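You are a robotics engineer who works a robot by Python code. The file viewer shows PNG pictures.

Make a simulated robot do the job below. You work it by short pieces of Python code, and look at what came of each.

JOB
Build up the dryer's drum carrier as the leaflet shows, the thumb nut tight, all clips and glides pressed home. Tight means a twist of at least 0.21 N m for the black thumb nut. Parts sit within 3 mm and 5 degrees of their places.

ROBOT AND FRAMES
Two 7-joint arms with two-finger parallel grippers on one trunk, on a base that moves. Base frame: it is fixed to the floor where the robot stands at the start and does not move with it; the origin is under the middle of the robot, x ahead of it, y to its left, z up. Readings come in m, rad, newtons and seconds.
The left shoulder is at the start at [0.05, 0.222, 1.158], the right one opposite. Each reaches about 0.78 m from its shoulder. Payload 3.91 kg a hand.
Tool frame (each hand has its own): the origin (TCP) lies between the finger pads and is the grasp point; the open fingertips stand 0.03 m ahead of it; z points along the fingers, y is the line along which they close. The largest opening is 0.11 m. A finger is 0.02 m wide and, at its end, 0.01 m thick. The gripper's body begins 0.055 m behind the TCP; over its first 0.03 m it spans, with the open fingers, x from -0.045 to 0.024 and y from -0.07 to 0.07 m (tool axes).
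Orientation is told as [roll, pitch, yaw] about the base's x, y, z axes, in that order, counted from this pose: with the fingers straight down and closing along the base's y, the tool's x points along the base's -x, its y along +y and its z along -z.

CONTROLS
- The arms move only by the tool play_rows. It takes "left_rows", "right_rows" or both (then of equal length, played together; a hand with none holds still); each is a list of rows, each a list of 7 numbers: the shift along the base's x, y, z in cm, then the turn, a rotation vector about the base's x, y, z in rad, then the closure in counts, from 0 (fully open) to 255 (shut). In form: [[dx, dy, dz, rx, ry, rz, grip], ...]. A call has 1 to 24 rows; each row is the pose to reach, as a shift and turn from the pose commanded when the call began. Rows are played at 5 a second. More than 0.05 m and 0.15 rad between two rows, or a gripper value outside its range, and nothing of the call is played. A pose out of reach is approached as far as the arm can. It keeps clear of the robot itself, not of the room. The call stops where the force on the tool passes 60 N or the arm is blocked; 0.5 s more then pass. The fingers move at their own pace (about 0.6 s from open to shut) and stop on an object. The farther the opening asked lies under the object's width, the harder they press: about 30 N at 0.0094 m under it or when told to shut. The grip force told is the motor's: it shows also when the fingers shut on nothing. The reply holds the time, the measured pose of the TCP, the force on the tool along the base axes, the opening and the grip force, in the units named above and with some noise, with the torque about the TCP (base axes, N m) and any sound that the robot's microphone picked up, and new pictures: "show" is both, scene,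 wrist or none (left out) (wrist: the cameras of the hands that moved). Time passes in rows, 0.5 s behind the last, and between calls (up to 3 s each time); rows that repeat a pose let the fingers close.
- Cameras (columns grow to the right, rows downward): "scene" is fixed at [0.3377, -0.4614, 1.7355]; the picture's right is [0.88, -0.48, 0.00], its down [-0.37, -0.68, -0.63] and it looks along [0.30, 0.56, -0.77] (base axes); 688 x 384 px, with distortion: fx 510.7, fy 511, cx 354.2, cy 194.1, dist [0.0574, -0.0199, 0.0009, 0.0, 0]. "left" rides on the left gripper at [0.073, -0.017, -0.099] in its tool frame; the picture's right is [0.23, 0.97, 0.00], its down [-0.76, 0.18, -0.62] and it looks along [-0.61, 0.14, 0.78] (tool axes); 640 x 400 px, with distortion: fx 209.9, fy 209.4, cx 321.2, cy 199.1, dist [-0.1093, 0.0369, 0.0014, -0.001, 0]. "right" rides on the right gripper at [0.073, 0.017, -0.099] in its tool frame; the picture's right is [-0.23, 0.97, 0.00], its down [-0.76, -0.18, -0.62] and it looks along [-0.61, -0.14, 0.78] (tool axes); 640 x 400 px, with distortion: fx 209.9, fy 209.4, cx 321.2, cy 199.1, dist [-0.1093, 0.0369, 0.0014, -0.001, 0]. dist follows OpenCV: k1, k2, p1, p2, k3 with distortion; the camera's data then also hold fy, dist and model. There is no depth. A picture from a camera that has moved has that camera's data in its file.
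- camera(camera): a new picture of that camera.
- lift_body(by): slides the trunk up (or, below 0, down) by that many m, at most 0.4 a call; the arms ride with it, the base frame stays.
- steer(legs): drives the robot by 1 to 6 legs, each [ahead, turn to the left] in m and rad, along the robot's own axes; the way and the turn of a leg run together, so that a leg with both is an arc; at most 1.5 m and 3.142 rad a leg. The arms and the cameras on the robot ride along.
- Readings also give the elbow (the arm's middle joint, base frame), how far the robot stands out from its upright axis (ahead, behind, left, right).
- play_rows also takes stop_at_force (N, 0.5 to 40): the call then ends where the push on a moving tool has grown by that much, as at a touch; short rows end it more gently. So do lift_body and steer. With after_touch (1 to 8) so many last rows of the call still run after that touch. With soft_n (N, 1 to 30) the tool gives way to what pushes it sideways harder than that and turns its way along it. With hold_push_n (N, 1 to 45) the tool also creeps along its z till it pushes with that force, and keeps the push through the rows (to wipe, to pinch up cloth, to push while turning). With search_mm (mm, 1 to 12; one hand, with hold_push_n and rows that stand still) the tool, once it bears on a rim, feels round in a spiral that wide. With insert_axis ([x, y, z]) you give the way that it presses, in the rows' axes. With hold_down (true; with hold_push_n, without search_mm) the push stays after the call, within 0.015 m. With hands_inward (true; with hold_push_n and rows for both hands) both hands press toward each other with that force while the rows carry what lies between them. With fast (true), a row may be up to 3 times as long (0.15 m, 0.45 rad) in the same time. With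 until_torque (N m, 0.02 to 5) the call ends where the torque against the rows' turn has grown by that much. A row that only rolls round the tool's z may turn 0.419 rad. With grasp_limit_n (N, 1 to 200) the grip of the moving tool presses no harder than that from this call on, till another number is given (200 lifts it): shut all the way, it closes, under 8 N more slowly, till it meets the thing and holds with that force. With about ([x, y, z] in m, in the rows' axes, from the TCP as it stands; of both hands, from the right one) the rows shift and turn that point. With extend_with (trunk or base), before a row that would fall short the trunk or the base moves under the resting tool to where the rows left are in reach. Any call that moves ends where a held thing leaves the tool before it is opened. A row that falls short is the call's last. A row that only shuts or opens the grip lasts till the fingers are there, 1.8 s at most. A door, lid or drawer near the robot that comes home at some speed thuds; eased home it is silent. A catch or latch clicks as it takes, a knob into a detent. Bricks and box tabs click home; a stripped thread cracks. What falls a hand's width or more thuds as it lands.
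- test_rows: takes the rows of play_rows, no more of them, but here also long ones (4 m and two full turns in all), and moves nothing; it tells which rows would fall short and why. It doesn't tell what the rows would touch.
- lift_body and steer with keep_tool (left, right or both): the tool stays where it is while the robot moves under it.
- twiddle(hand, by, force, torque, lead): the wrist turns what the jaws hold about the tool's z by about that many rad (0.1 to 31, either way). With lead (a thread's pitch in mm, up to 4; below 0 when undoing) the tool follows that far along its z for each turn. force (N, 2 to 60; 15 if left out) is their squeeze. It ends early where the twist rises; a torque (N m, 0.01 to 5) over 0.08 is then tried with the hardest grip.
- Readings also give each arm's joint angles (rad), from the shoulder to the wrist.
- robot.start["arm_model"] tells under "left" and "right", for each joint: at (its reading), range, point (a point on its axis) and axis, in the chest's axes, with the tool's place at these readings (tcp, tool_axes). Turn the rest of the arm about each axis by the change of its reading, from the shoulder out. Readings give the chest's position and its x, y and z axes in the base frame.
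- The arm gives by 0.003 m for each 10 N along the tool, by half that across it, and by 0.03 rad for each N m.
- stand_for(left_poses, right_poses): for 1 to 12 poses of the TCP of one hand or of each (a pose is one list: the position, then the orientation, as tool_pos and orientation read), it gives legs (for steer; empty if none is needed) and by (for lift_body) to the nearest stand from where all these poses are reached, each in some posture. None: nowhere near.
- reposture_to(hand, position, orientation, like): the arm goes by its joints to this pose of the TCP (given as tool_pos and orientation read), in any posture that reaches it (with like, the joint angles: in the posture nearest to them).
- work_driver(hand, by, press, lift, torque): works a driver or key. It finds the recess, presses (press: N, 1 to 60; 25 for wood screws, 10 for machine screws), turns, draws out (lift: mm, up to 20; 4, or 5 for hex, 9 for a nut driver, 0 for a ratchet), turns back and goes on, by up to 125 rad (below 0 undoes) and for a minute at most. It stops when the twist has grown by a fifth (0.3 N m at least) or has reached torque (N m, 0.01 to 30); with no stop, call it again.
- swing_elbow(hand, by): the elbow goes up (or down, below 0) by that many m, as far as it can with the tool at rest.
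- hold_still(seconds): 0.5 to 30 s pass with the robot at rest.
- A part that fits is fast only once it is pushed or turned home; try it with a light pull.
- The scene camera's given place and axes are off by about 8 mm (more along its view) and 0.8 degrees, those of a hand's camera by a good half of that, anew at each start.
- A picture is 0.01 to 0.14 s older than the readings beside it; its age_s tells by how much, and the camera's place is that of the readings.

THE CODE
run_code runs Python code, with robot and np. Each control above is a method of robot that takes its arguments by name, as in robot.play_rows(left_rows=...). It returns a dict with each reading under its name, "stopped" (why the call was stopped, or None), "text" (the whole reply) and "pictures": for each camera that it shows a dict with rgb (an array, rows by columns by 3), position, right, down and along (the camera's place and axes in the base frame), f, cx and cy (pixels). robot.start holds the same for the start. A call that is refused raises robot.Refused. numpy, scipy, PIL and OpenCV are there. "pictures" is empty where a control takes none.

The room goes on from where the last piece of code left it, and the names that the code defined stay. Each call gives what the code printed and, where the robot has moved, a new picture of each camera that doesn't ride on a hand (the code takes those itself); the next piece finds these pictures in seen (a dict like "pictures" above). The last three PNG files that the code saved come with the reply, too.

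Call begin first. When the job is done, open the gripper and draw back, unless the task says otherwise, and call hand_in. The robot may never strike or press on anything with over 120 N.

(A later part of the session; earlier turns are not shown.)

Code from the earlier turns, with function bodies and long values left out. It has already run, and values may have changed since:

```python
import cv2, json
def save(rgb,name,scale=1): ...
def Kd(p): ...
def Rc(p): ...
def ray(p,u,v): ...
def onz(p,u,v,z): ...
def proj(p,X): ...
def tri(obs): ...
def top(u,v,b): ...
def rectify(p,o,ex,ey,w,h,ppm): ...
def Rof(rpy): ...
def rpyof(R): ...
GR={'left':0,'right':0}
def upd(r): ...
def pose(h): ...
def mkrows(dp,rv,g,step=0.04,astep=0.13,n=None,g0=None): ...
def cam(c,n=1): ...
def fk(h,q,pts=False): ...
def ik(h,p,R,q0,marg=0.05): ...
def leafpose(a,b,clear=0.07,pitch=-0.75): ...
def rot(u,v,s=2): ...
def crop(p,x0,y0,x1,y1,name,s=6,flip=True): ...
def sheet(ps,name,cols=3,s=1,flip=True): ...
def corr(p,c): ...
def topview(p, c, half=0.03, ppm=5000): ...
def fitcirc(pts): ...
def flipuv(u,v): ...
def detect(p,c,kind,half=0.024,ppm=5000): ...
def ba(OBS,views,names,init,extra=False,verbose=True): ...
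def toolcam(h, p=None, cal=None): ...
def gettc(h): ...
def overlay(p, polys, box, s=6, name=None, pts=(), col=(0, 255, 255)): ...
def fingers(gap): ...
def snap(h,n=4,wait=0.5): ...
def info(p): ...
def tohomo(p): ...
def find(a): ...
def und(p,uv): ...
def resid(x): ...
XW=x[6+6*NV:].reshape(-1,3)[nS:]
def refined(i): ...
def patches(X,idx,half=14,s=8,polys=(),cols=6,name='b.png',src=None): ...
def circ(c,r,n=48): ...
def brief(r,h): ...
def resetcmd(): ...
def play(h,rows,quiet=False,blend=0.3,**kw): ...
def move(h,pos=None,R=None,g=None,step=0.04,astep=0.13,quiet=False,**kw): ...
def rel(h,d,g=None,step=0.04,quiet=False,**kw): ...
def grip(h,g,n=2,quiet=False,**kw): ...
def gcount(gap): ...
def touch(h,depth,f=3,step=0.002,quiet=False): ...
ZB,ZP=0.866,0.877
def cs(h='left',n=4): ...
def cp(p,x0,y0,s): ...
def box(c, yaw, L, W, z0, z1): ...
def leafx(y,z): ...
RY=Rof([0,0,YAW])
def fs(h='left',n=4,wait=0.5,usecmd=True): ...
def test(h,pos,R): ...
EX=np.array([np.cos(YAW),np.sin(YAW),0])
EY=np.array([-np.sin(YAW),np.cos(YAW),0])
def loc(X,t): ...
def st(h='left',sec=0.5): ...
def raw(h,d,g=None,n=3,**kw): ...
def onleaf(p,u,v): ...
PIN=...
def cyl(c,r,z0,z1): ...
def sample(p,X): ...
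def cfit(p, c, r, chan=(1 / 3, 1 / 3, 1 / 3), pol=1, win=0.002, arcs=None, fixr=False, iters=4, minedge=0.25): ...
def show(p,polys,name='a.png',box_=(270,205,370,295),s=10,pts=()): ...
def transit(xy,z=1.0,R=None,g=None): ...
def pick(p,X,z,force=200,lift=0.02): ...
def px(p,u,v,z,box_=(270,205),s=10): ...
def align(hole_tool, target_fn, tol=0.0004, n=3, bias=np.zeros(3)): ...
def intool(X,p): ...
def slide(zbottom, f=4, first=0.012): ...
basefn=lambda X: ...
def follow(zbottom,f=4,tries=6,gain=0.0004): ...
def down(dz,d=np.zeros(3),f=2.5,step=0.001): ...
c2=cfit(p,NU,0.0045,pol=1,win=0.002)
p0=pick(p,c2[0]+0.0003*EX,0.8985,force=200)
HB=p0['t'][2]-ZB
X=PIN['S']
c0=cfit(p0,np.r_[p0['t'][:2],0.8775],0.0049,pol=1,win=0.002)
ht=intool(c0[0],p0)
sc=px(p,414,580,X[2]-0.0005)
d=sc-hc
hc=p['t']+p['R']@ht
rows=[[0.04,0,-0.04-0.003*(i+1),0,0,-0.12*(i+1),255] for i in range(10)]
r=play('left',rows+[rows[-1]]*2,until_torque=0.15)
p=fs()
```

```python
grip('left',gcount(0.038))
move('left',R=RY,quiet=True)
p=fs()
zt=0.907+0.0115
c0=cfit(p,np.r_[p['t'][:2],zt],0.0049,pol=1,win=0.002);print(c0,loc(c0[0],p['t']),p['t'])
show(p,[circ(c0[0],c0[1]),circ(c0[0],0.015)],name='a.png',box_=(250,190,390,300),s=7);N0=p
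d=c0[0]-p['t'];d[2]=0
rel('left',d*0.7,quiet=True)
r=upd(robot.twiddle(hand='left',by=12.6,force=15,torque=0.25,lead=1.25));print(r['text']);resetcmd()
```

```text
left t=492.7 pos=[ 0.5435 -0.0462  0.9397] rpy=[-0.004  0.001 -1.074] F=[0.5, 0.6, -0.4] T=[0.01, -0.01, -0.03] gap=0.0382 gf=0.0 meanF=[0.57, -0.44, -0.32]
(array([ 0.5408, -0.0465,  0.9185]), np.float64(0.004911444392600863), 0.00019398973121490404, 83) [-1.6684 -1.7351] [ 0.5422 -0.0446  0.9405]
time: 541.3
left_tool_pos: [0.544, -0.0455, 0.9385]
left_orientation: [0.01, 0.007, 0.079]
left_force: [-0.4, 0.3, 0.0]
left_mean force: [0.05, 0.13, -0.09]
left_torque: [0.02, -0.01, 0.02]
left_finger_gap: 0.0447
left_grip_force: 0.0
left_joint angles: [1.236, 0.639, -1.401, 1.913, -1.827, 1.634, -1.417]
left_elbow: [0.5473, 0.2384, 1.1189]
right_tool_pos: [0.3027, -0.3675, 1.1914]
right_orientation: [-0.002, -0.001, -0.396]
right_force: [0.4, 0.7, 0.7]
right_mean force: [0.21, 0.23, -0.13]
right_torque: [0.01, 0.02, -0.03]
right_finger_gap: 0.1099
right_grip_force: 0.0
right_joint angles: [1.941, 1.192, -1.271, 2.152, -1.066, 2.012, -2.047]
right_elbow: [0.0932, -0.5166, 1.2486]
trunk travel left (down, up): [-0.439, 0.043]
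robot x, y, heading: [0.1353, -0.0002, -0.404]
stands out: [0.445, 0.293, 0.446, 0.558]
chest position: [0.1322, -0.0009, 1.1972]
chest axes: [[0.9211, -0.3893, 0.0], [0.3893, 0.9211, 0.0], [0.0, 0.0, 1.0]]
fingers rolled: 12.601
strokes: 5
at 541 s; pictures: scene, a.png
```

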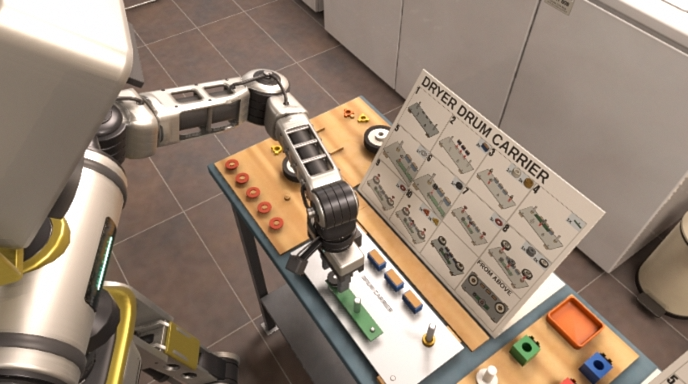

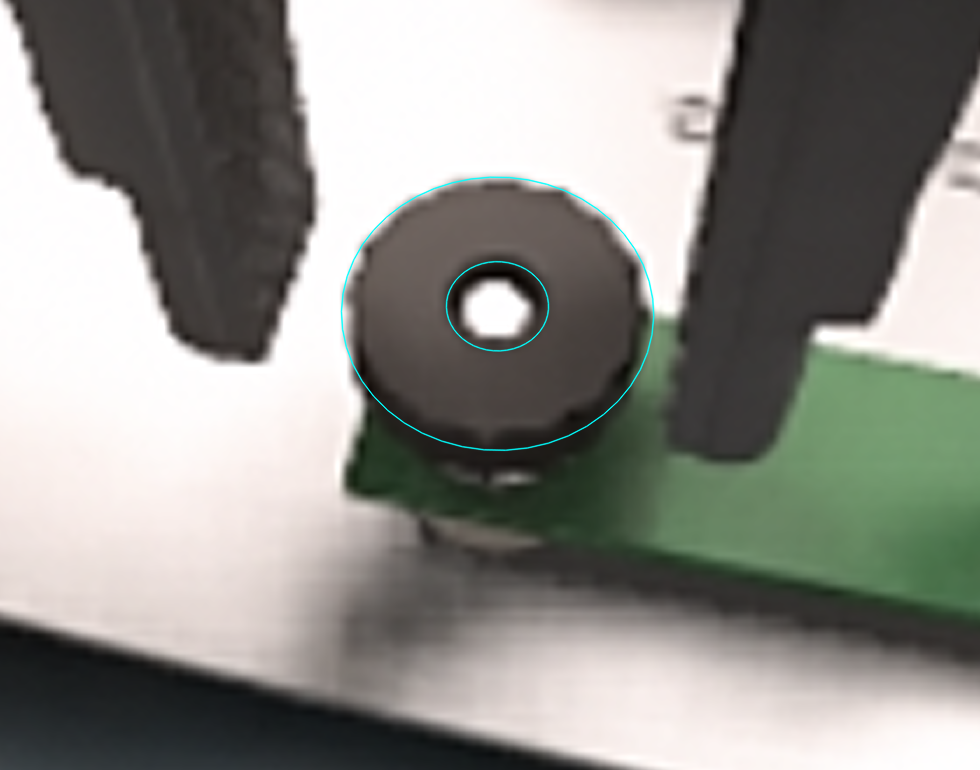

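```python
GR['left']=gcount(0.0447)
p=fs();print(p['t'],rpyof(p['R']))
def nutz(p,zs=np.arange(0.904,0.9185,0.002)):
    for z in zs:
        c0=cfit(p,np.r_[PIN['S'][:2],z],0.0143,pol=1,win=0.002,arcs=[(100,260)]);print(round(z,4),c0[0],round(c0[1],4),round(c0[2],5),loc(c0[0],PIN['S']).round(1))
PIN['S']=np.array([0.543,-0.0453,0.9115])
nutz(N0);print();nutz(p)
show(p,[],name='a.png',box_=(250,190,390,300),s=7);
```

```text
[ 0.5437 -0.0457  0.9387] [0.0108 0.0051 0.0791]
0.904 [ 0.5376 -0.0457  0.904 ] 0.0163 0.00059 [-5.4  0.3]
0.906 [ 0.5478 -0.0441  0.906 ] 0.0158 0.00016 [4.9 0.6]
0.908 [ 0.5467 -0.0445  0.908 ] 0.0155 0.00016 [3.8 0.4]
0.91 [ 0.5456 -0.0448  0.91  ] 0.0153 0.00012 [2.7 0.2]
0.912 [ 0.5445 -0.0452  0.912 ] 0.0151 0.00012 [ 1.5 -0.1]
0.914 [ 0.5434 -0.0456  0.914 ] 0.0149 0.0001 [ 0.4 -0.3]
0.916 [ 0.5424 -0.046   0.916 ] 0.0146 0.00012 [-0.7 -0.6]
0.918 [ 0.5414 -0.0462  0.918 ] 0.0143 0.00019 [-1.7 -0.7]

0.904 [ 0.5471 -0.0441  0.904 ] 0.0158 0.00016 [4.2 0.7]
0.906 [ 0.546  -0.0445  0.906 ] 0.0155 0.00017 [3.1 0.5]
0.908 [ 0.5449 -0.0448  0.908 ] 0.0153 0.00019 [2.  0.2]
0.91 [ 0.5439 -0.0452  0.91  ] 0.015 0.00015 [ 0.9 -0. ]
0.912 [ 0.5429 -0.0456  0.912 ] 0.0148 0.00018 [-0.2 -0.2]
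0.914 [ 0.5419 -0.0459  0.914 ] 0.0145 0.00018 [-1.2 -0.5]
0.916 [ 0.5408 -0.0463  0.916 ] 0.0143 0.00017 [-2.3 -0.7]
0.918 [ 0.5397 -0.0466  0.918 ] 0.0141 0.00015 [-3.4 -0.9]
at 542 s; pictures: scene, a.png
```

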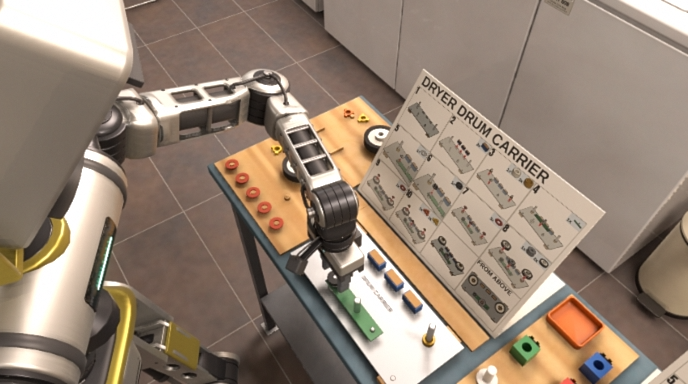

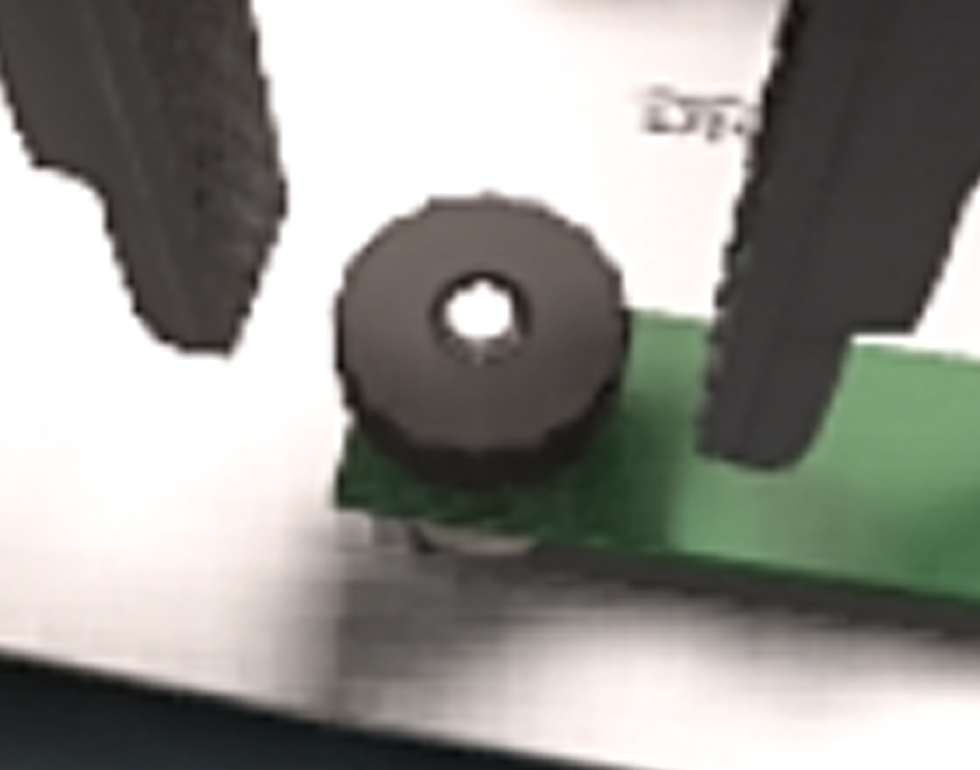

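```python
move('left',pos=[0.543,-0.0455,0.9325],R=RY,step=0.003,stop_at_force=4)
r=upd(robot.twiddle(hand='left',by=31,force=15,torque=0.30,lead=1.25));resetcmd();brief(r,'left')
GR['left']=gcount(r['left_finger_gap'])
p=fs();print(p['t'],rpyof(p['R']));nutz(p,np.arange(0.903,0.912,0.002))
show(p,[],name='a.png',box_=(250,190,390,300),s=7);
```

```text
left t=542.8 pos=[ 0.5431 -0.0441  0.9321] rpy=[-0.001  0.002  0.133] F=[-0.9, -0.5, 0.4] T=[-0.03, -0.02, -0.01] gap=0.0447 gf=0.1
left t=597.2 pos=[ 0.5425 -0.0456  0.9297] rpy=[-0.001  0.007  0.476] F=[1.4, 0.1, 0.2] T=[0.0, -0.03, 0.01] gap=0.0453 gf=0.1 meanF=[0.14, -0.26, -0.04] STOPPED: the twist at the wrist rose to the torque asked for | fingers rolled: 13.212 ; strokes: 6
[ 0.5423 -0.0454  0.9296] [0.0005 0.0053 0.4735]
0.903 [ 0.5455 -0.0429  0.903 ] 0.015 0.00018 [2.8 2.1]
0.905 [ 0.544  -0.0437  0.905 ] 0.0153 0.00013 [1.2 1.5]
0.907 [ 0.5432 -0.0444  0.907 ] 0.015 0.00015 [0.3 0.9]
0.909 [ 0.5422 -0.0452  0.909 ] 0.0148 0.00013 [-0.8  0.2]
0.911 [ 0.5413 -0.0459  0.911 ] 0.0145 0.00012 [-1.8 -0.4]
at 598 s; pictures: scene, a.png
```

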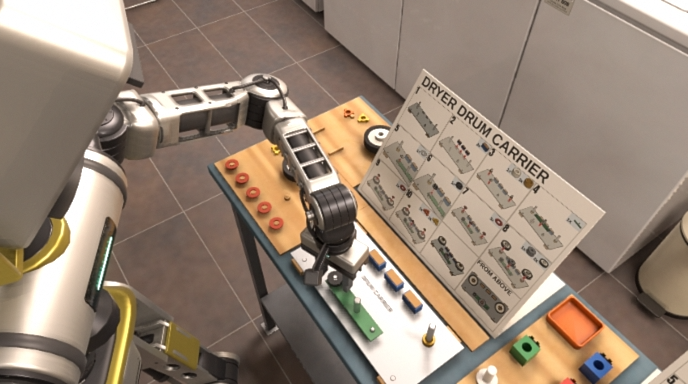

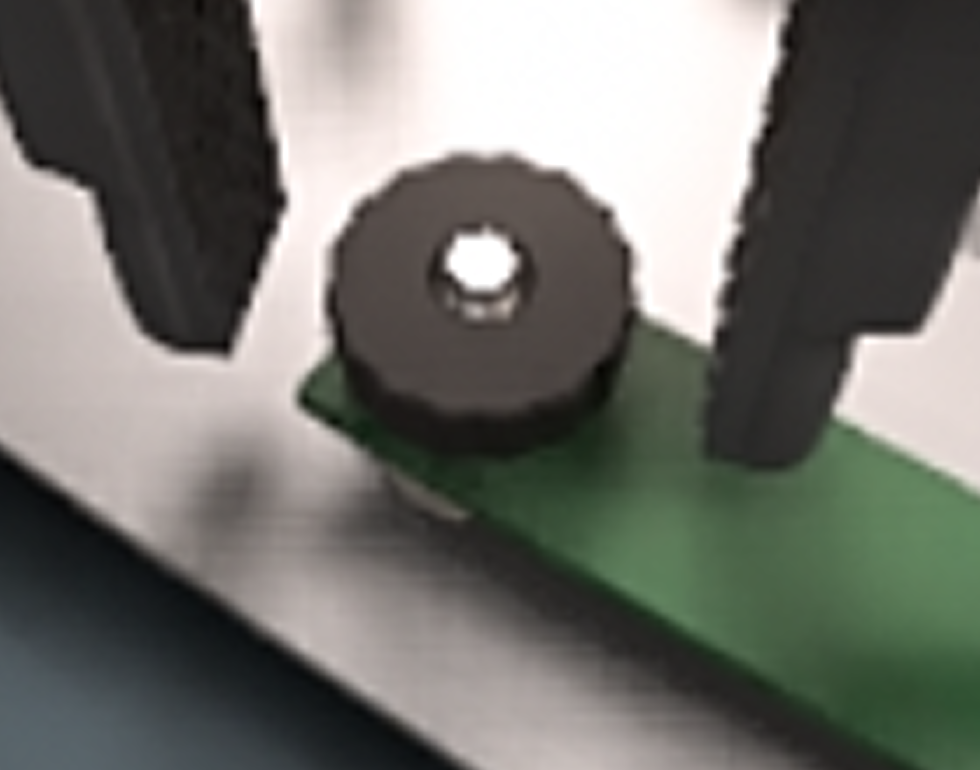

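```python
def tq(n=6):
    T=[];
    for i in range(n):
        r=upd(robot.hold_still(seconds=0.5));T.append(r['left_torque'])
    return np.mean(T,0),r
T0,_=tq(6);print('free',T0)
grip('left',255,n=3,grasp_limit_n=200)
T1,r=tq(4);print('gripped',T1,r['left_mean force'],r['left_orientation'])
tot=0
for i in range(20):
    r=upd(robot.play_rows(left_rows=[[0,0,0,0,0,-0.008,255]]));tot+=0.008
    h=[l for l in r['text'].split('\n') if 'heard' in l]
    T,r=tq(4);print(round(tot,3),T-T0,r['left_orientation'],h)
    if abs(T[2]-T0[2])>0.27: break
```

```text
free [ 0.005  -0.0033 -0.0133]
left t=601.7 pos=[ 0.5425 -0.0455  0.9298] rpy=[-0.001  0.007  0.476] F=[-0.2, -0.3, 1.0] T=[-0.02, 0.02, -0.01] gap=0.0281 gf=29.5 meanF=[0.1, -0.1, 0.29]
gripped [-0.0125  0.      0.01  ] [-0.17, 0.08, 0.17] [-0.001, 0.007, 0.476]
0.008 [-0.0125  0.0033  0.1008] [-0.002, 0.008, 0.471] []
0.016 [-0.0075  0.0083  0.1133] [-0.002, 0.005, 0.457] []
0.024 [-0.0025  0.0008  0.1033] [0.0, 0.005, 0.454] []
0.032 [-0.005   0.0108  0.0958] [0.001, 0.005, 0.445] []
0.04 [-0.005   0.0058  0.1183] [-0.002, 0.005, 0.436] []
0.048 [0.0075 0.0383 0.1358] [-0.002, 0.005, 0.426] []
0.056 [-0.02    0.0133  0.1108] [-0.002, 0.005, 0.417] []
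0.064 [0.0175 0.0058 0.1033] [-0.001, 0.005, 0.412] []
0.072 [-0.0125 -0.0067  0.1183] [-0.002, 0.006, 0.405] []
0.08 [-0.005  -0.0067  0.1283] [-0.001, 0.006, 0.395] []
0.088 [-0.0125  0.0083  0.0933] [-0.002, 0.006, 0.389] []
0.096 [0.01   0.0033 0.1233] [0.001, 0.006, 0.379] []
0.104 [-0.015  -0.0192  0.1358] [0.001, 0.007, 0.371] []
0.112 [-0.0175 -0.0042  0.1208] [-0.001, 0.007, 0.364] []
0.12 [ 0.0025 -0.0017  0.1433] [-0.001, 0.007, 0.355] []
0.128 [-0.015  -0.0092  0.1333] [0.0, 0.008, 0.349] []
0.136 [-0.01   -0.0217  0.1108] [0.0, 0.009, 0.339] []
0.144 [0.0025 0.0133 0.1083] [0.0, 0.007, 0.335] []
0.152 [0.01   0.0283 0.1258] [-0.002, 0.008, 0.325] []
0.16 [ 0.0075 -0.0017  0.1458] [0.0, 0.006, 0.319] []
at 650 s; pictures: scene
```

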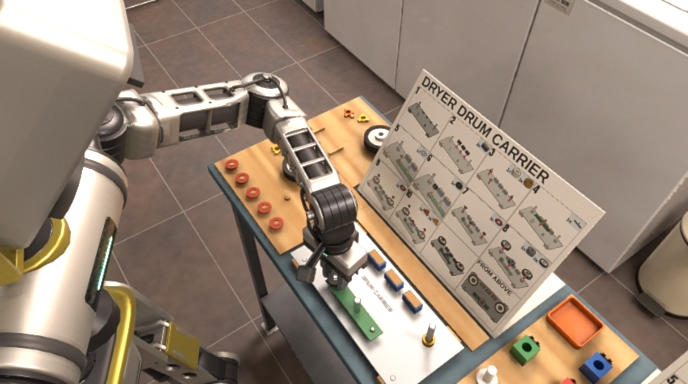

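```python
pa=cam('left',6)
for i in range(3):
    r=upd(robot.play_rows(left_rows=[[0,0,0,0,0,-0.02*(k+1),255] for k in range(3)]));tot+=0.06
    h=[l for l in r['text'].split('\n') if 'heard' in l];t1=r['left_torque']
    T,r=tq(5);print(round(tot,3),t1,T-T0,r['left_orientation'],r['left_mean force'],r['left_finger_gap'],h)
    if abs(T[2]-T0[2])>0.27: break
pb=cam('left',6)
sheet([cv2.resize(q['rgb'][::-1,::-1][195:275,280:360],None,fx=9,fy=9,interpolation=cv2.INTER_CUBIC) for q in [pa,pb]],'a.png',cols=2)
```

```text
0.22 [-0.01, 0.01, 0.34] [-0.003   0.0073  0.1113] [0.0, 0.005, 0.252] [0.02, -0.12, 0.23] 0.0282 []
0.28 [-0.03, 0.01, 0.3] [0.005  0.0073 0.1353] [-0.001, 0.005, 0.197] [-0.53, 0.28, 0.18] 0.0282 []
0.34 [-0.01, 0.01, 0.38] [-0.005   0.0053  0.1313] [0.0, 0.005, 0.134] [0.0, -0.01, 0.18] 0.0282 []
at 661 s; pictures: scene, a.png
```

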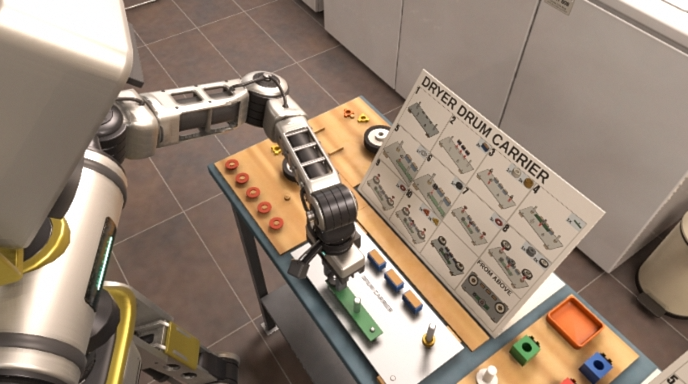

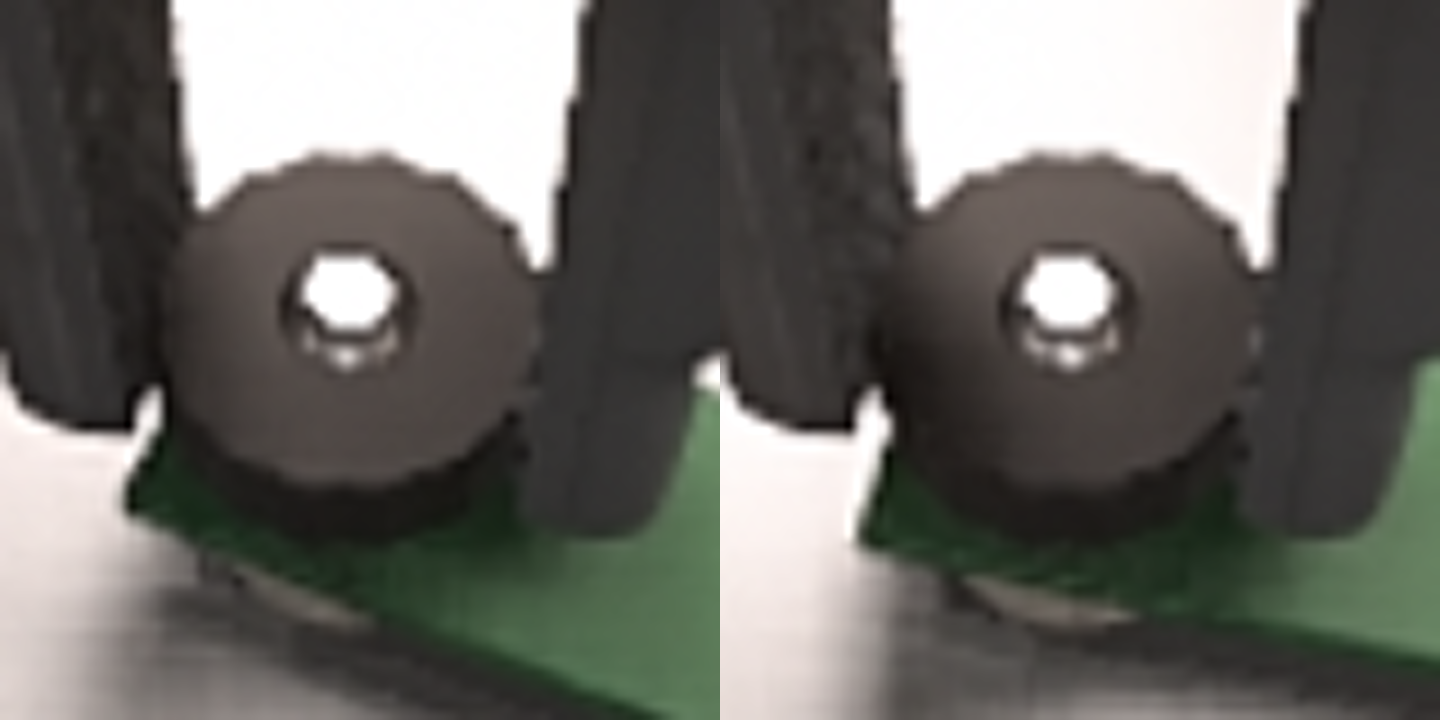

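```python
T,r=tq(10);print('rest',T-T0)
def turn(n,da,**kw):
    r=upd(robot.play_rows(left_rows=[[0,0,0,0,0,-da*(k+1),255] for k in range(n)],**kw))
    print(n,da,'rate',da*5,'T',r['left_torque'],r['left_orientation'],r['time'],r['stopped'],[l for l in r['text'].split('\n') if 'heard' in l]);return r
for i in range(3): turn(5,0.003)
for i in range(3): turn(1,0.02)
for i in range(4):
    r=upd(robot.hold_still(seconds=0.5));print(r['left_torque'],r['left_orientation'])
```

```text
rest [-0.015   0.0083  0.0963]
5 0.003 rate 0.015 T [0.03, 0.01, 0.21] [-0.001, 0.004, 0.127] 667.0 None []
5 0.003 rate 0.015 T [0.0, 0.07, 0.28] [-0.001, 0.008, 0.11] 668.1 None []
5 0.003 rate 0.015 T [-0.02, -0.02, 0.25] [0.0, 0.008, 0.095] 669.3 None []
1 0.02 rate 0.1 T [0.02, 0.03, 0.35] [-0.002, 0.009, 0.081] 669.7 None []
1 0.02 rate 0.1 T [0.03, 0.02, 0.31] [-0.002, 0.007, 0.061] 670.1 None []
1 0.02 rate 0.1 T [0.05, -0.02, 0.34] [0.001, 0.007, 0.036] 670.6 None []
[0.05, 0.0, 0.16] [0.0, 0.008, 0.027]
[0.04, 0.02, 0.11] [0.001, 0.006, 0.026]
[-0.02, 0.03, 0.11] [0.001, 0.006, 0.026]
[0.03, -0.01, 0.1] [0.001, 0.006, 0.026]
at 673 s; pictures: scene
```

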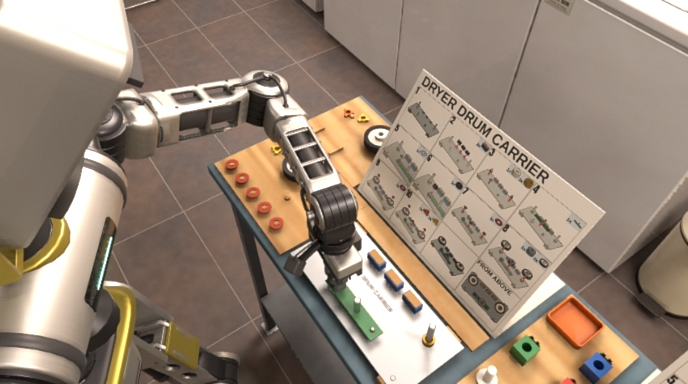

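```python
turn(3,0.05,until_torque=0.42)
for i in range(3):
    r=upd(robot.hold_still(seconds=0.5));print(r['left_torque'],r['left_orientation'],r['left_mean force'])
pc=cam('left',6)
sheet([cv2.resize(q['rgb'][::-1,::-1][195:275,280:360],None,fx=9,fy=9,interpolation=cv2.INTER_CUBIC) for q in [pb,pc]],'a.png',cols=2)
```

```text
3 0.05 rate 0.25 T [0.04, -0.05, 0.41] [0.0, 0.004, -0.105] 673.8 None []
[-0.02, -0.02, 0.22] [-0.001, 0.005, -0.114] [2.72, 1.27, 0.32]
[-0.03, 0.04, 0.21] [-0.003, 0.005, -0.118] [2.67, -0.65, -0.17]
[-0.02, 0.06, 0.11] [-0.003, 0.005, -0.118] [2.35, -1.21, -0.24]
at 675 s; pictures: scene, a.png
```

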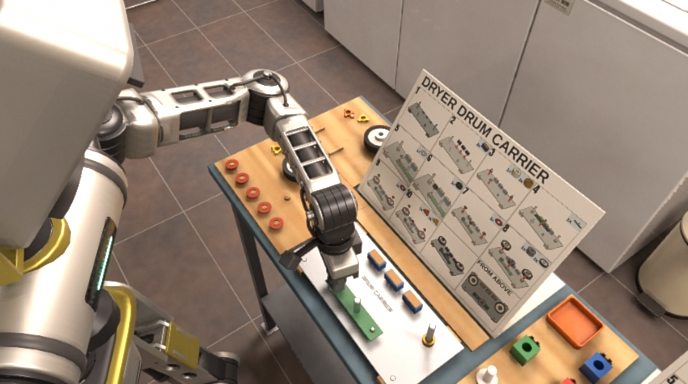

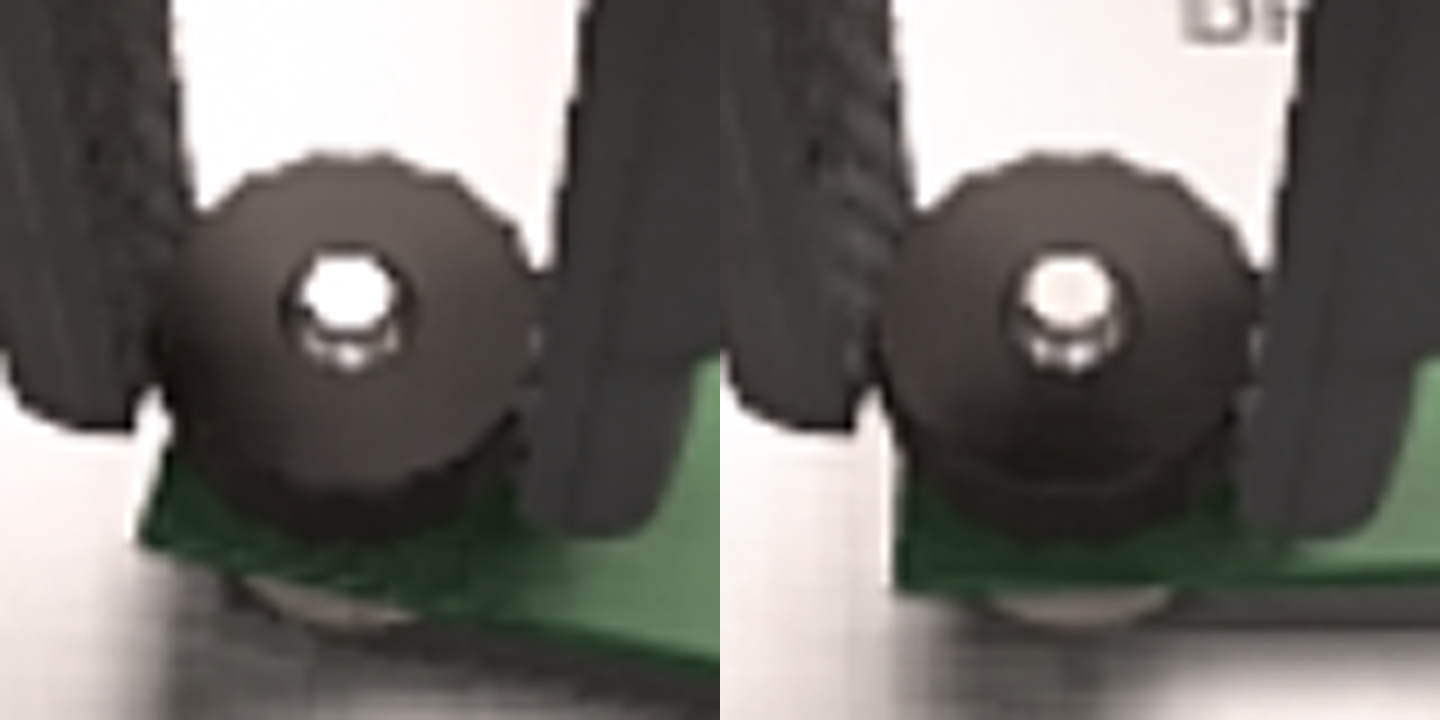

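```python
resetcmd();GR['left']=255
grip('left',gcount(0.040))
rel('left',[0,0,0.04],step=0.01,quiet=True)
RW_={k:np.r_[XW[i][:2],0.8755] for i,k in enumerate(['r1','r2','r3','r4','r5'])}
redch=lambda V:V[...,1]/(V[...,0]+1)*200
def lookwasher(k):
    X=RW_[k]
    transit(X,g=gcount(0.039))
    move('left',pos=[X[0],X[1],0.918],R=RY,step=0.025,quiet=True)
    p=fs();print(p['t'],rpyof(p['R']),p['q'])
    c1=cfit(p,X,0.0148,chan=redch,pol=1,arcs=[(100,260)]);print(c1)
    c2=cfit(p,c1[0],0.0068,chan=(1,0,0),pol=1,win=0.0012);print(c2)
    show(p,[circ(c1[0],c1[1]),circ(c2[0],c2[1])],name='b.png',box_=(260,200,380,300),s=8)
    return p,c1,c2
p,c1,c2=lookwasher('r5')
```

```text
left t=676.1 pos=[ 0.5419 -0.0443  0.9292] rpy=[-0.002  0.006 -0.124] F=[0.5, 0.0, 0.4] T=[-0.03, 0.0, 0.05] gap=0.0402 gf=0.0 meanF=[0.4, -0.29, -0.33]
[0.5008 0.142  0.9173] [0.001  0.0039 0.1246] [ 1.021  1.354 -1.374  2.372 -1.894  1.419 -1.585]
(array([0.502 , 0.1431, 0.8755]), np.float64(0.01468848665330485), 0.00011561317054221282, 40)
(array([0.5024, 0.1433, 0.8755]), np.float64(0.006957504801800245), 0.00010973804603487888, 90)
at 681 s; pictures: scene, b.png
```

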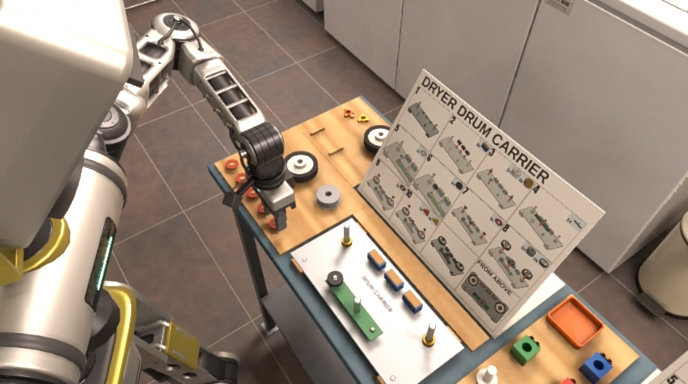

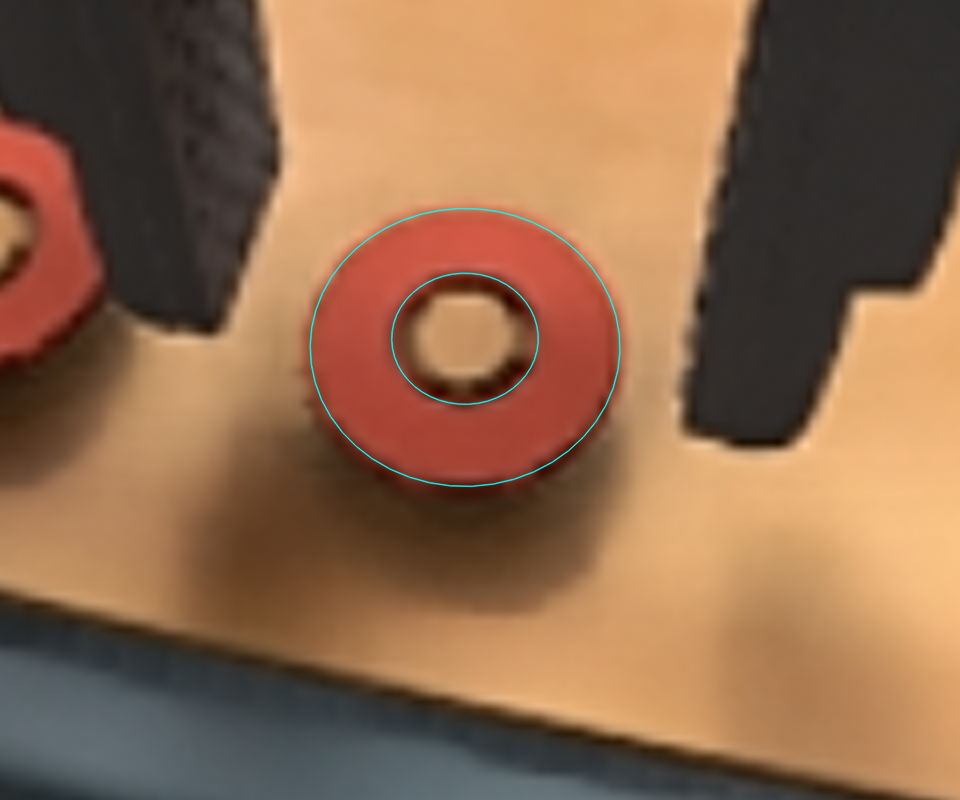

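```python
def takewasher(p,c2,X,off=0.014):
    global HB
    p0=pick(p,c2[0]-0.0002*EX,0.9012,force=18)
    HB=p0['t'][2]-0.8735
    c0=cfit(p0,np.r_[p0['t'][:2],0.8757],0.0069,chan=(1,0,0),pol=1,win=0.0015);print(c0,loc(c0[0],p0['t']))
    ht=intool(c0[0],p0)
    transit(X+off*EX,z=1.0)
    move('left',pos=np.r_[(X+off*EX)[:2],X[2]+HB+0.005],R=RY,step=0.02,quiet=True)
    p=fs();print(p['t'],rpyof(p['R']),p['gap'])
    hc=p['t']+p['R']@ht
    return p,ht,hc
X=PIN['R']=np.array([0.638,-0.218,0.941])
p,ht,hc=takewasher(p,c2,X)
spfn=lambda X:(lambda p:cfit(p,np.r_[X[:2],0.878],0.0103,arcs=[(-70,72)],fixr=True,chan=(0,0,1))[0])
sp_=spfn(X)(p);print(sp_)
show(p,[circ(hc,0.0069),circ(hc,0.0147),circ(sp_,0.0103)]+cyl(X,0.006,0.8885,X[2]-0.001)+[circ(X,0.0047)],box_=(270,205,370,305));
```

```text
left t=684.4 pos=[0.5015 0.1438 0.9013] rpy=[ 0.    -0.006  0.125] F=[0.4, 0.5, 0.5] T=[0.0, -0.01, 0.02] gap=0.0292 gf=17.2 meanF=[-0.05, 0.19, -0.08]
grip at [0.5018 0.1431 0.9011] [0.33 0.1  0.  ]
left t=686.4 pos=[0.5015 0.1428 0.9215] rpy=[ 0.    -0.006  0.125] F=[0.2, 0.1, 0.2] T=[0.01, -0.01, 0.0] gap=0.0292 gf=17.4
(array([0.5016, 0.1435, 0.8757]), np.float64(0.006972586473488087), 0.00014906348886890202, 90) [-0.1875  0.3336]
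[ 0.6522 -0.2164  0.9744] [ 0.0025 -0.0057  0.1233] 0.0292
[ 0.6371 -0.2181  0.878 ]
at 691 s; pictures: scene, a.png
```

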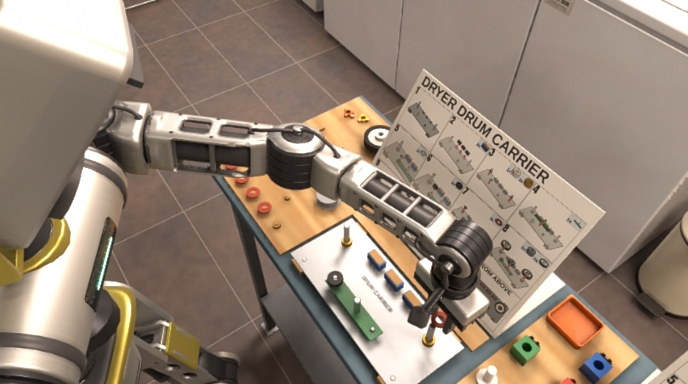

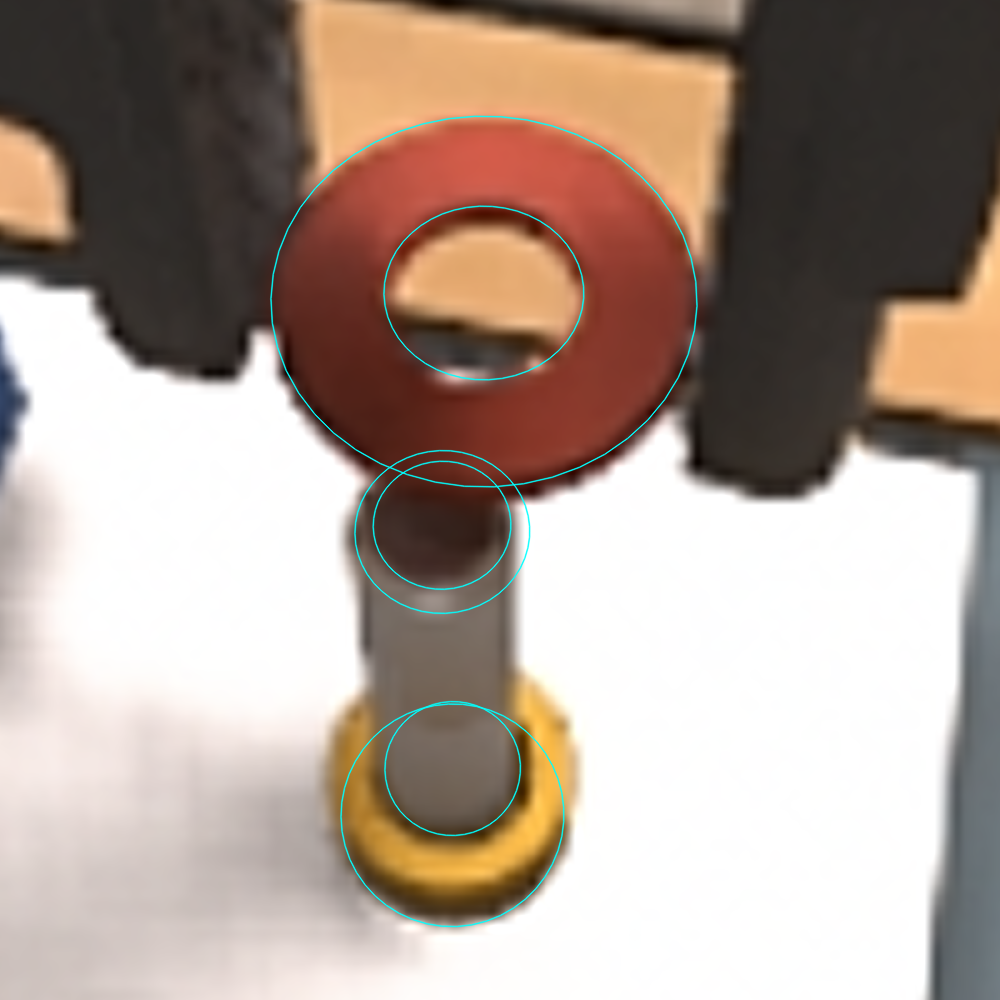

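```python
tp=px(p,434,521,0.941);BIAS_R=tp-sp_;BIAS_R[2]=0;print(tp,BIAS_R)
p=align(ht,spfn(X),bias=BIAS_R,tol=0.0005)
rel('left',[0,0,-0.003],step=0.001,quiet=True,stop_at_force=2.5)
p=fs();hc=p['t']+p['R']@ht;print(p['t'][2]-HB,loc(spfn(X)(p)+BIAS_R,hc))
show(p,[circ(hc,0.0069)]+cyl(hc,0.006,0.8885,X[2]-0.001)+[circ(np.r_[hc[:2],0.941],0.0047)]);
```

```text
[ 0.638  -0.2174  0.941 ] [0.0009 0.0007 0.    ]
  off [-13.98   0.31]
  off [-0.03 -0.07]
0.9431098004786953 [ 0.7966 -0.6379]
at 695 s; pictures: scene, a.png
```

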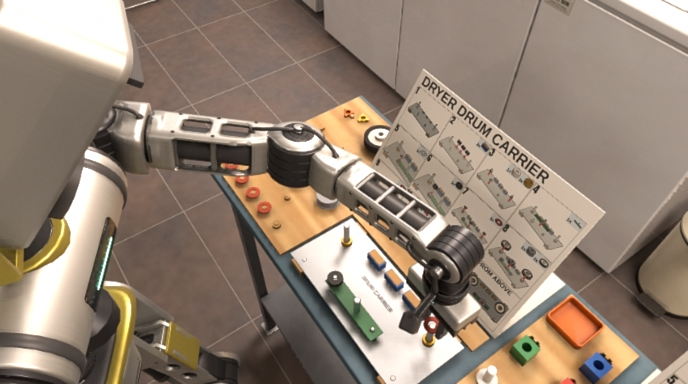

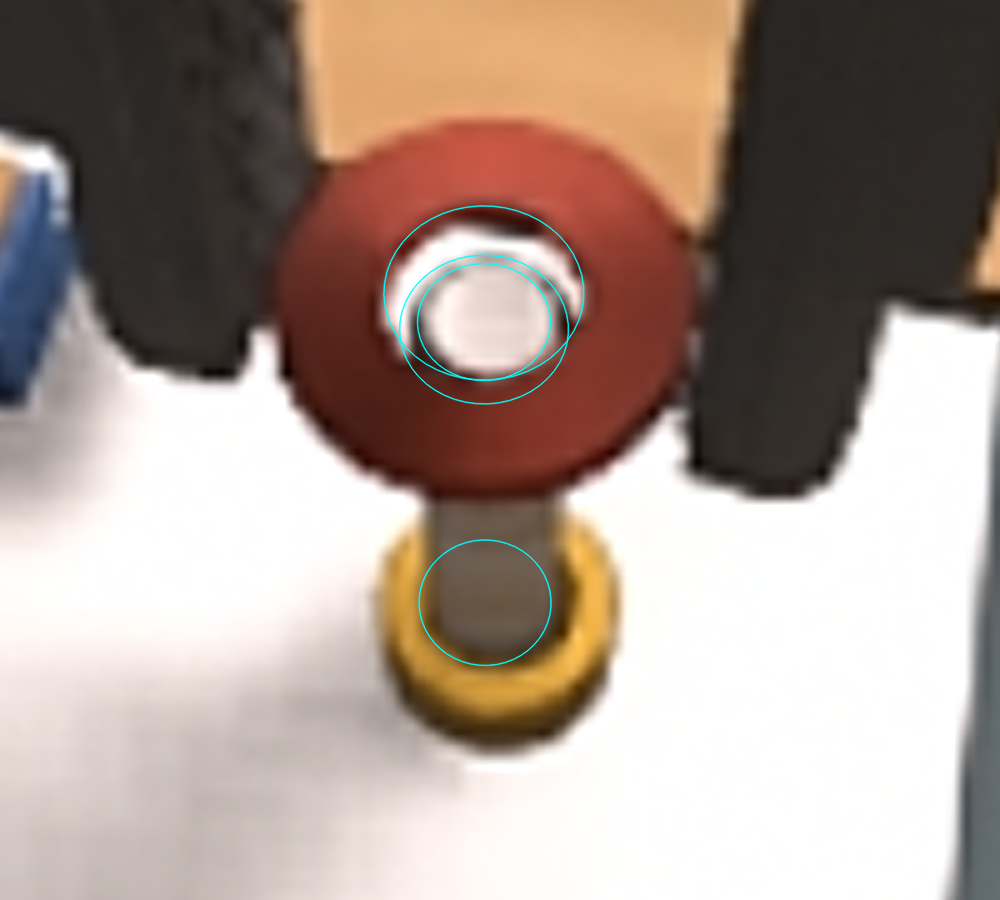

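```python
p=down(0.012,0.0003*EX-0.0005*EY,f=2.5)
show(p,[],name='a.png',box_=(260,190,380,290),s=7)
if p['t'][2]-HB<0.936:
    p=follow(0.8885,f=3,tries=6)
    show(p,[],name='b.png',box_=(250,150,390,290),s=6);
```

```text
at [ 0.638  -0.2181  0.9596] F [ 0.25 -0.54 -0.32] bottom 0.932 gap 0.0292
   bottom 0.9325 F [-0.19  0.16 -0.14]
   bottom 0.9065 F [0.29 0.01 0.28]
left t=709.0 pos=[ 0.6382 -0.2176  0.9189] rpy=[0.001 0.    0.122] F=[0.6, 0.3, 0.6] T=[0.01, 0.01, 0.01] gap=0.0292 gf=17.0 STOPPED: stopped in row 22 (left hand): the force on the tool changed by as much as was asked; the commanded pose now lies on the row's line, as far along as the tool got
   bottom 0.8913 F [ 0.15 -0.06  0.63]
left t=710.9 pos=[ 0.6382 -0.2177  0.9189] rpy=[0.001 0.    0.122] F=[-0.1, 0.7, 0.8] T=[0.02, 0.0, -0.02] gap=0.0292 gf=17.5 STOPPED: stopped in row 4 (left hand): the force on the tool changed by as much as was asked; the commanded pose now lies on the row's line, as far along as the tool got
   bottom 0.8913 F [0.41 0.04 0.32]
left t=712.9 pos=[ 0.6383 -0.2178  0.9189] rpy=[0.001 0.    0.122] F=[-1.5, 0.9, 0.5] T=[-0.02, 0.0, -0.02] gap=0.0292 gf=17.2 STOPPED: stopped in row 4 (left hand): the force on the tool changed by as much as was asked; the commanded pose now lies on the row's line, as far along as the tool got
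   bottom 0.8913 F [ 0.4  -0.49  0.09]
left t=714.8 pos=[ 0.6386 -0.2182  0.9186] rpy=[0.001 0.    0.122] F=[-0.2, 0.2, -0.1] T=[0.01, -0.03, 0.0] gap=0.0292 gf=17.7 STOPPED: stopped in row 4 (left hand): the force on the tool changed by as much as was asked; the commanded pose now lies on the row's line, as far along as the tool got
   bottom 0.891 F [-0.08 -0.26  0.46]
left t=716.9 pos=[ 0.6386 -0.2181  0.9186] rpy=[0.001 0.    0.122] F=[-0.1, -0.5, 0.5] T=[-0.01, 0.02, 0.01] gap=0.0292 gf=17.7 STOPPED: stopped in row 5 (left hand): the force on the tool changed by as much as was asked; the commanded pose now lies on the row's line, as far along as the tool got
at [ 0.6389 -0.2182  0.9184] F [ 0.1  -0.35  0.58] bottom 0.8908 want 0.8885
at 717 s; pictures: scene, a.png, b.png
```

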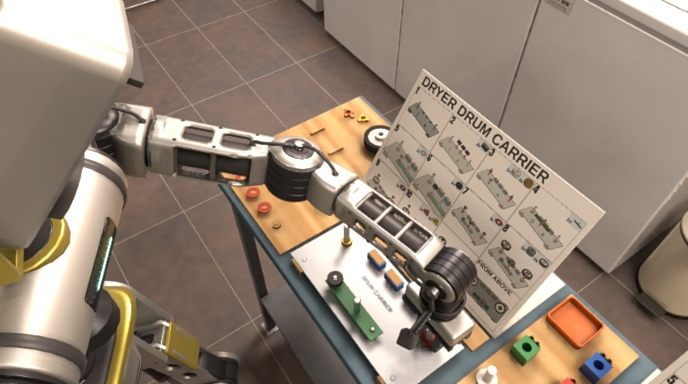

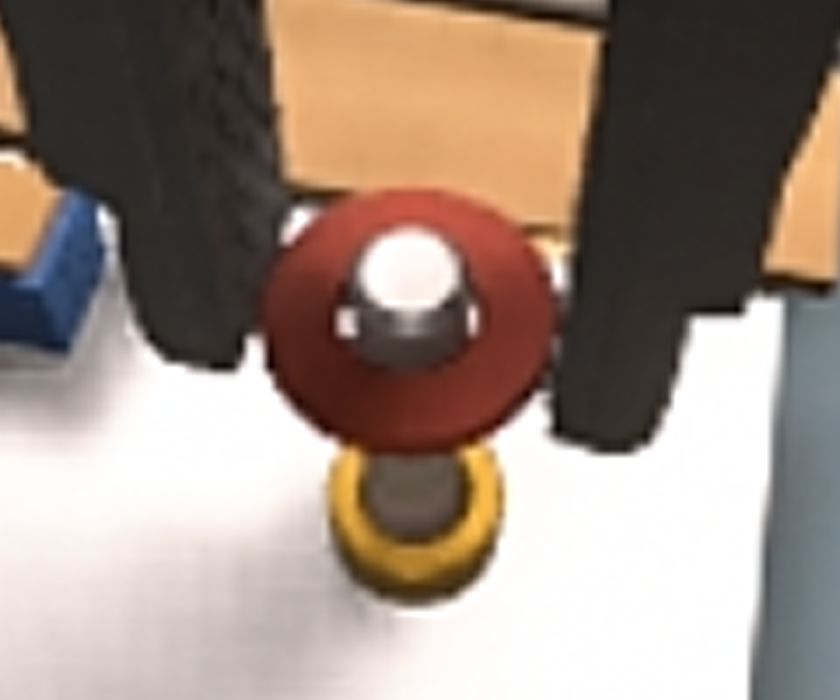

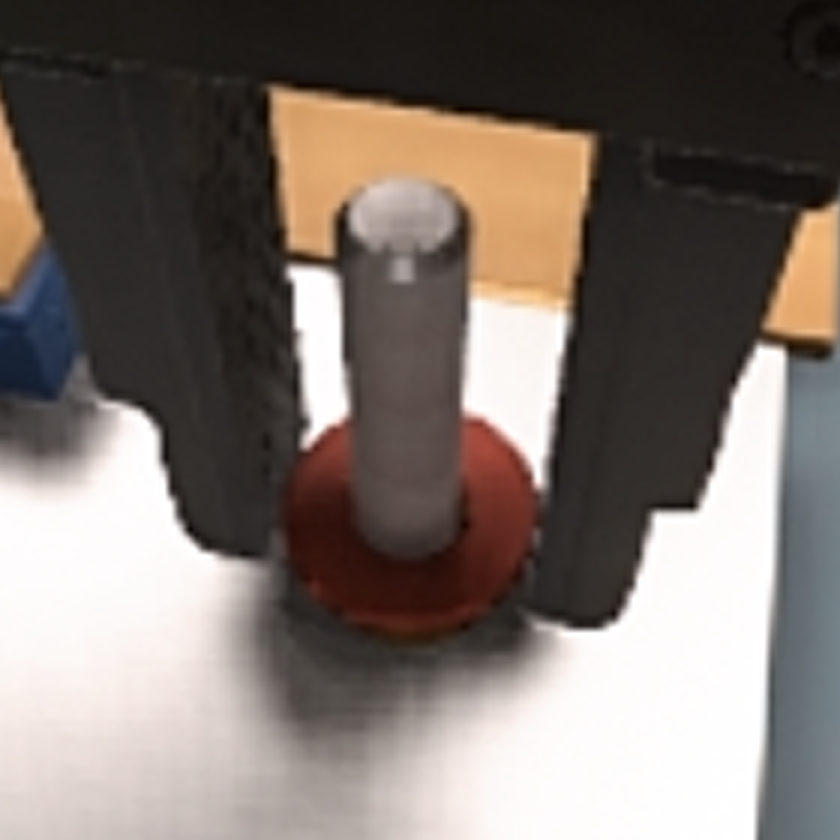

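```python
grip('left',gcount(0.038))
rel('left',[0,0,0.06],step=0.015,quiet=True)
p=fs();show(p,[],name='c.png',box_=(260,200,380,300),s=6)
p,c1,c2=lookwasher('r4')
assert np.linalg.norm(c1[0]-c2[0])<0.001 and c2[2]<0.0003
X=PIN['L']=np.array([0.6062,0.030,0.941])
p,ht,hc=takewasher(p,c2,X)
sp_=spfn(X)(p);print(sp_)
show(p,[circ(hc,0.0069),circ(hc,0.0147),circ(sp_,0.0103)]+cyl(X,0.006,0.89,X[2]-0.001)+[circ(X,0.0047)],box_=(270,205,370,305));
```

```text
left t=718.1 pos=[ 0.6376 -0.2193  0.9192] rpy=[0.001 0.    0.122] F=[-0.1, -0.4, -0.4] T=[-0.02, 0.0, 0.01] gap=0.038 gf=0.0 meanF=[0.09, 0.16, 0.18]
[0.4949 0.1924 0.917 ] [ 0.0016 -0.0009  0.1226] [ 1.03   1.567 -1.433  2.409 -1.878  1.307 -1.737]
(array([0.4952, 0.193 , 0.8755]), np.float64(0.014630762926146722), 0.00014205258524579555, 40)
(array([0.4954, 0.1931, 0.8755]), np.float64(0.006835191847340001), 0.00019542688908903922, 90)
left t=727.9 pos=[0.4952 0.1917 0.9005] rpy=[0.001 0.002 0.122] F=[0.6, 0.8, 0.0] T=[-0.02, 0.0, -0.02] gap=0.0289 gf=17.1 meanF=[-0.03, -0.19, 0.09]
grip at [0.4949 0.1918 0.9008] [-0.28  0.16  0.21]
left t=729.8 pos=[0.4946 0.1924 0.9212] rpy=[0.001 0.002 0.122] F=[-0.6, -0.7, 0.2] T=[-0.01, -0.01, 0.0] gap=0.0289 gf=17.6
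(array([0.4949, 0.1922, 0.8757]), np.float64(0.006978208183798309), 0.00018100862377783307, 89) [0.1183 0.3309]
[0.6208 0.0315 0.9732] [-0.0004 -0.0011  0.1222] 0.0289
[0.6061 0.0294 0.878 ]
at 733 s; pictures: scene, c.png, b.png, a.png
```

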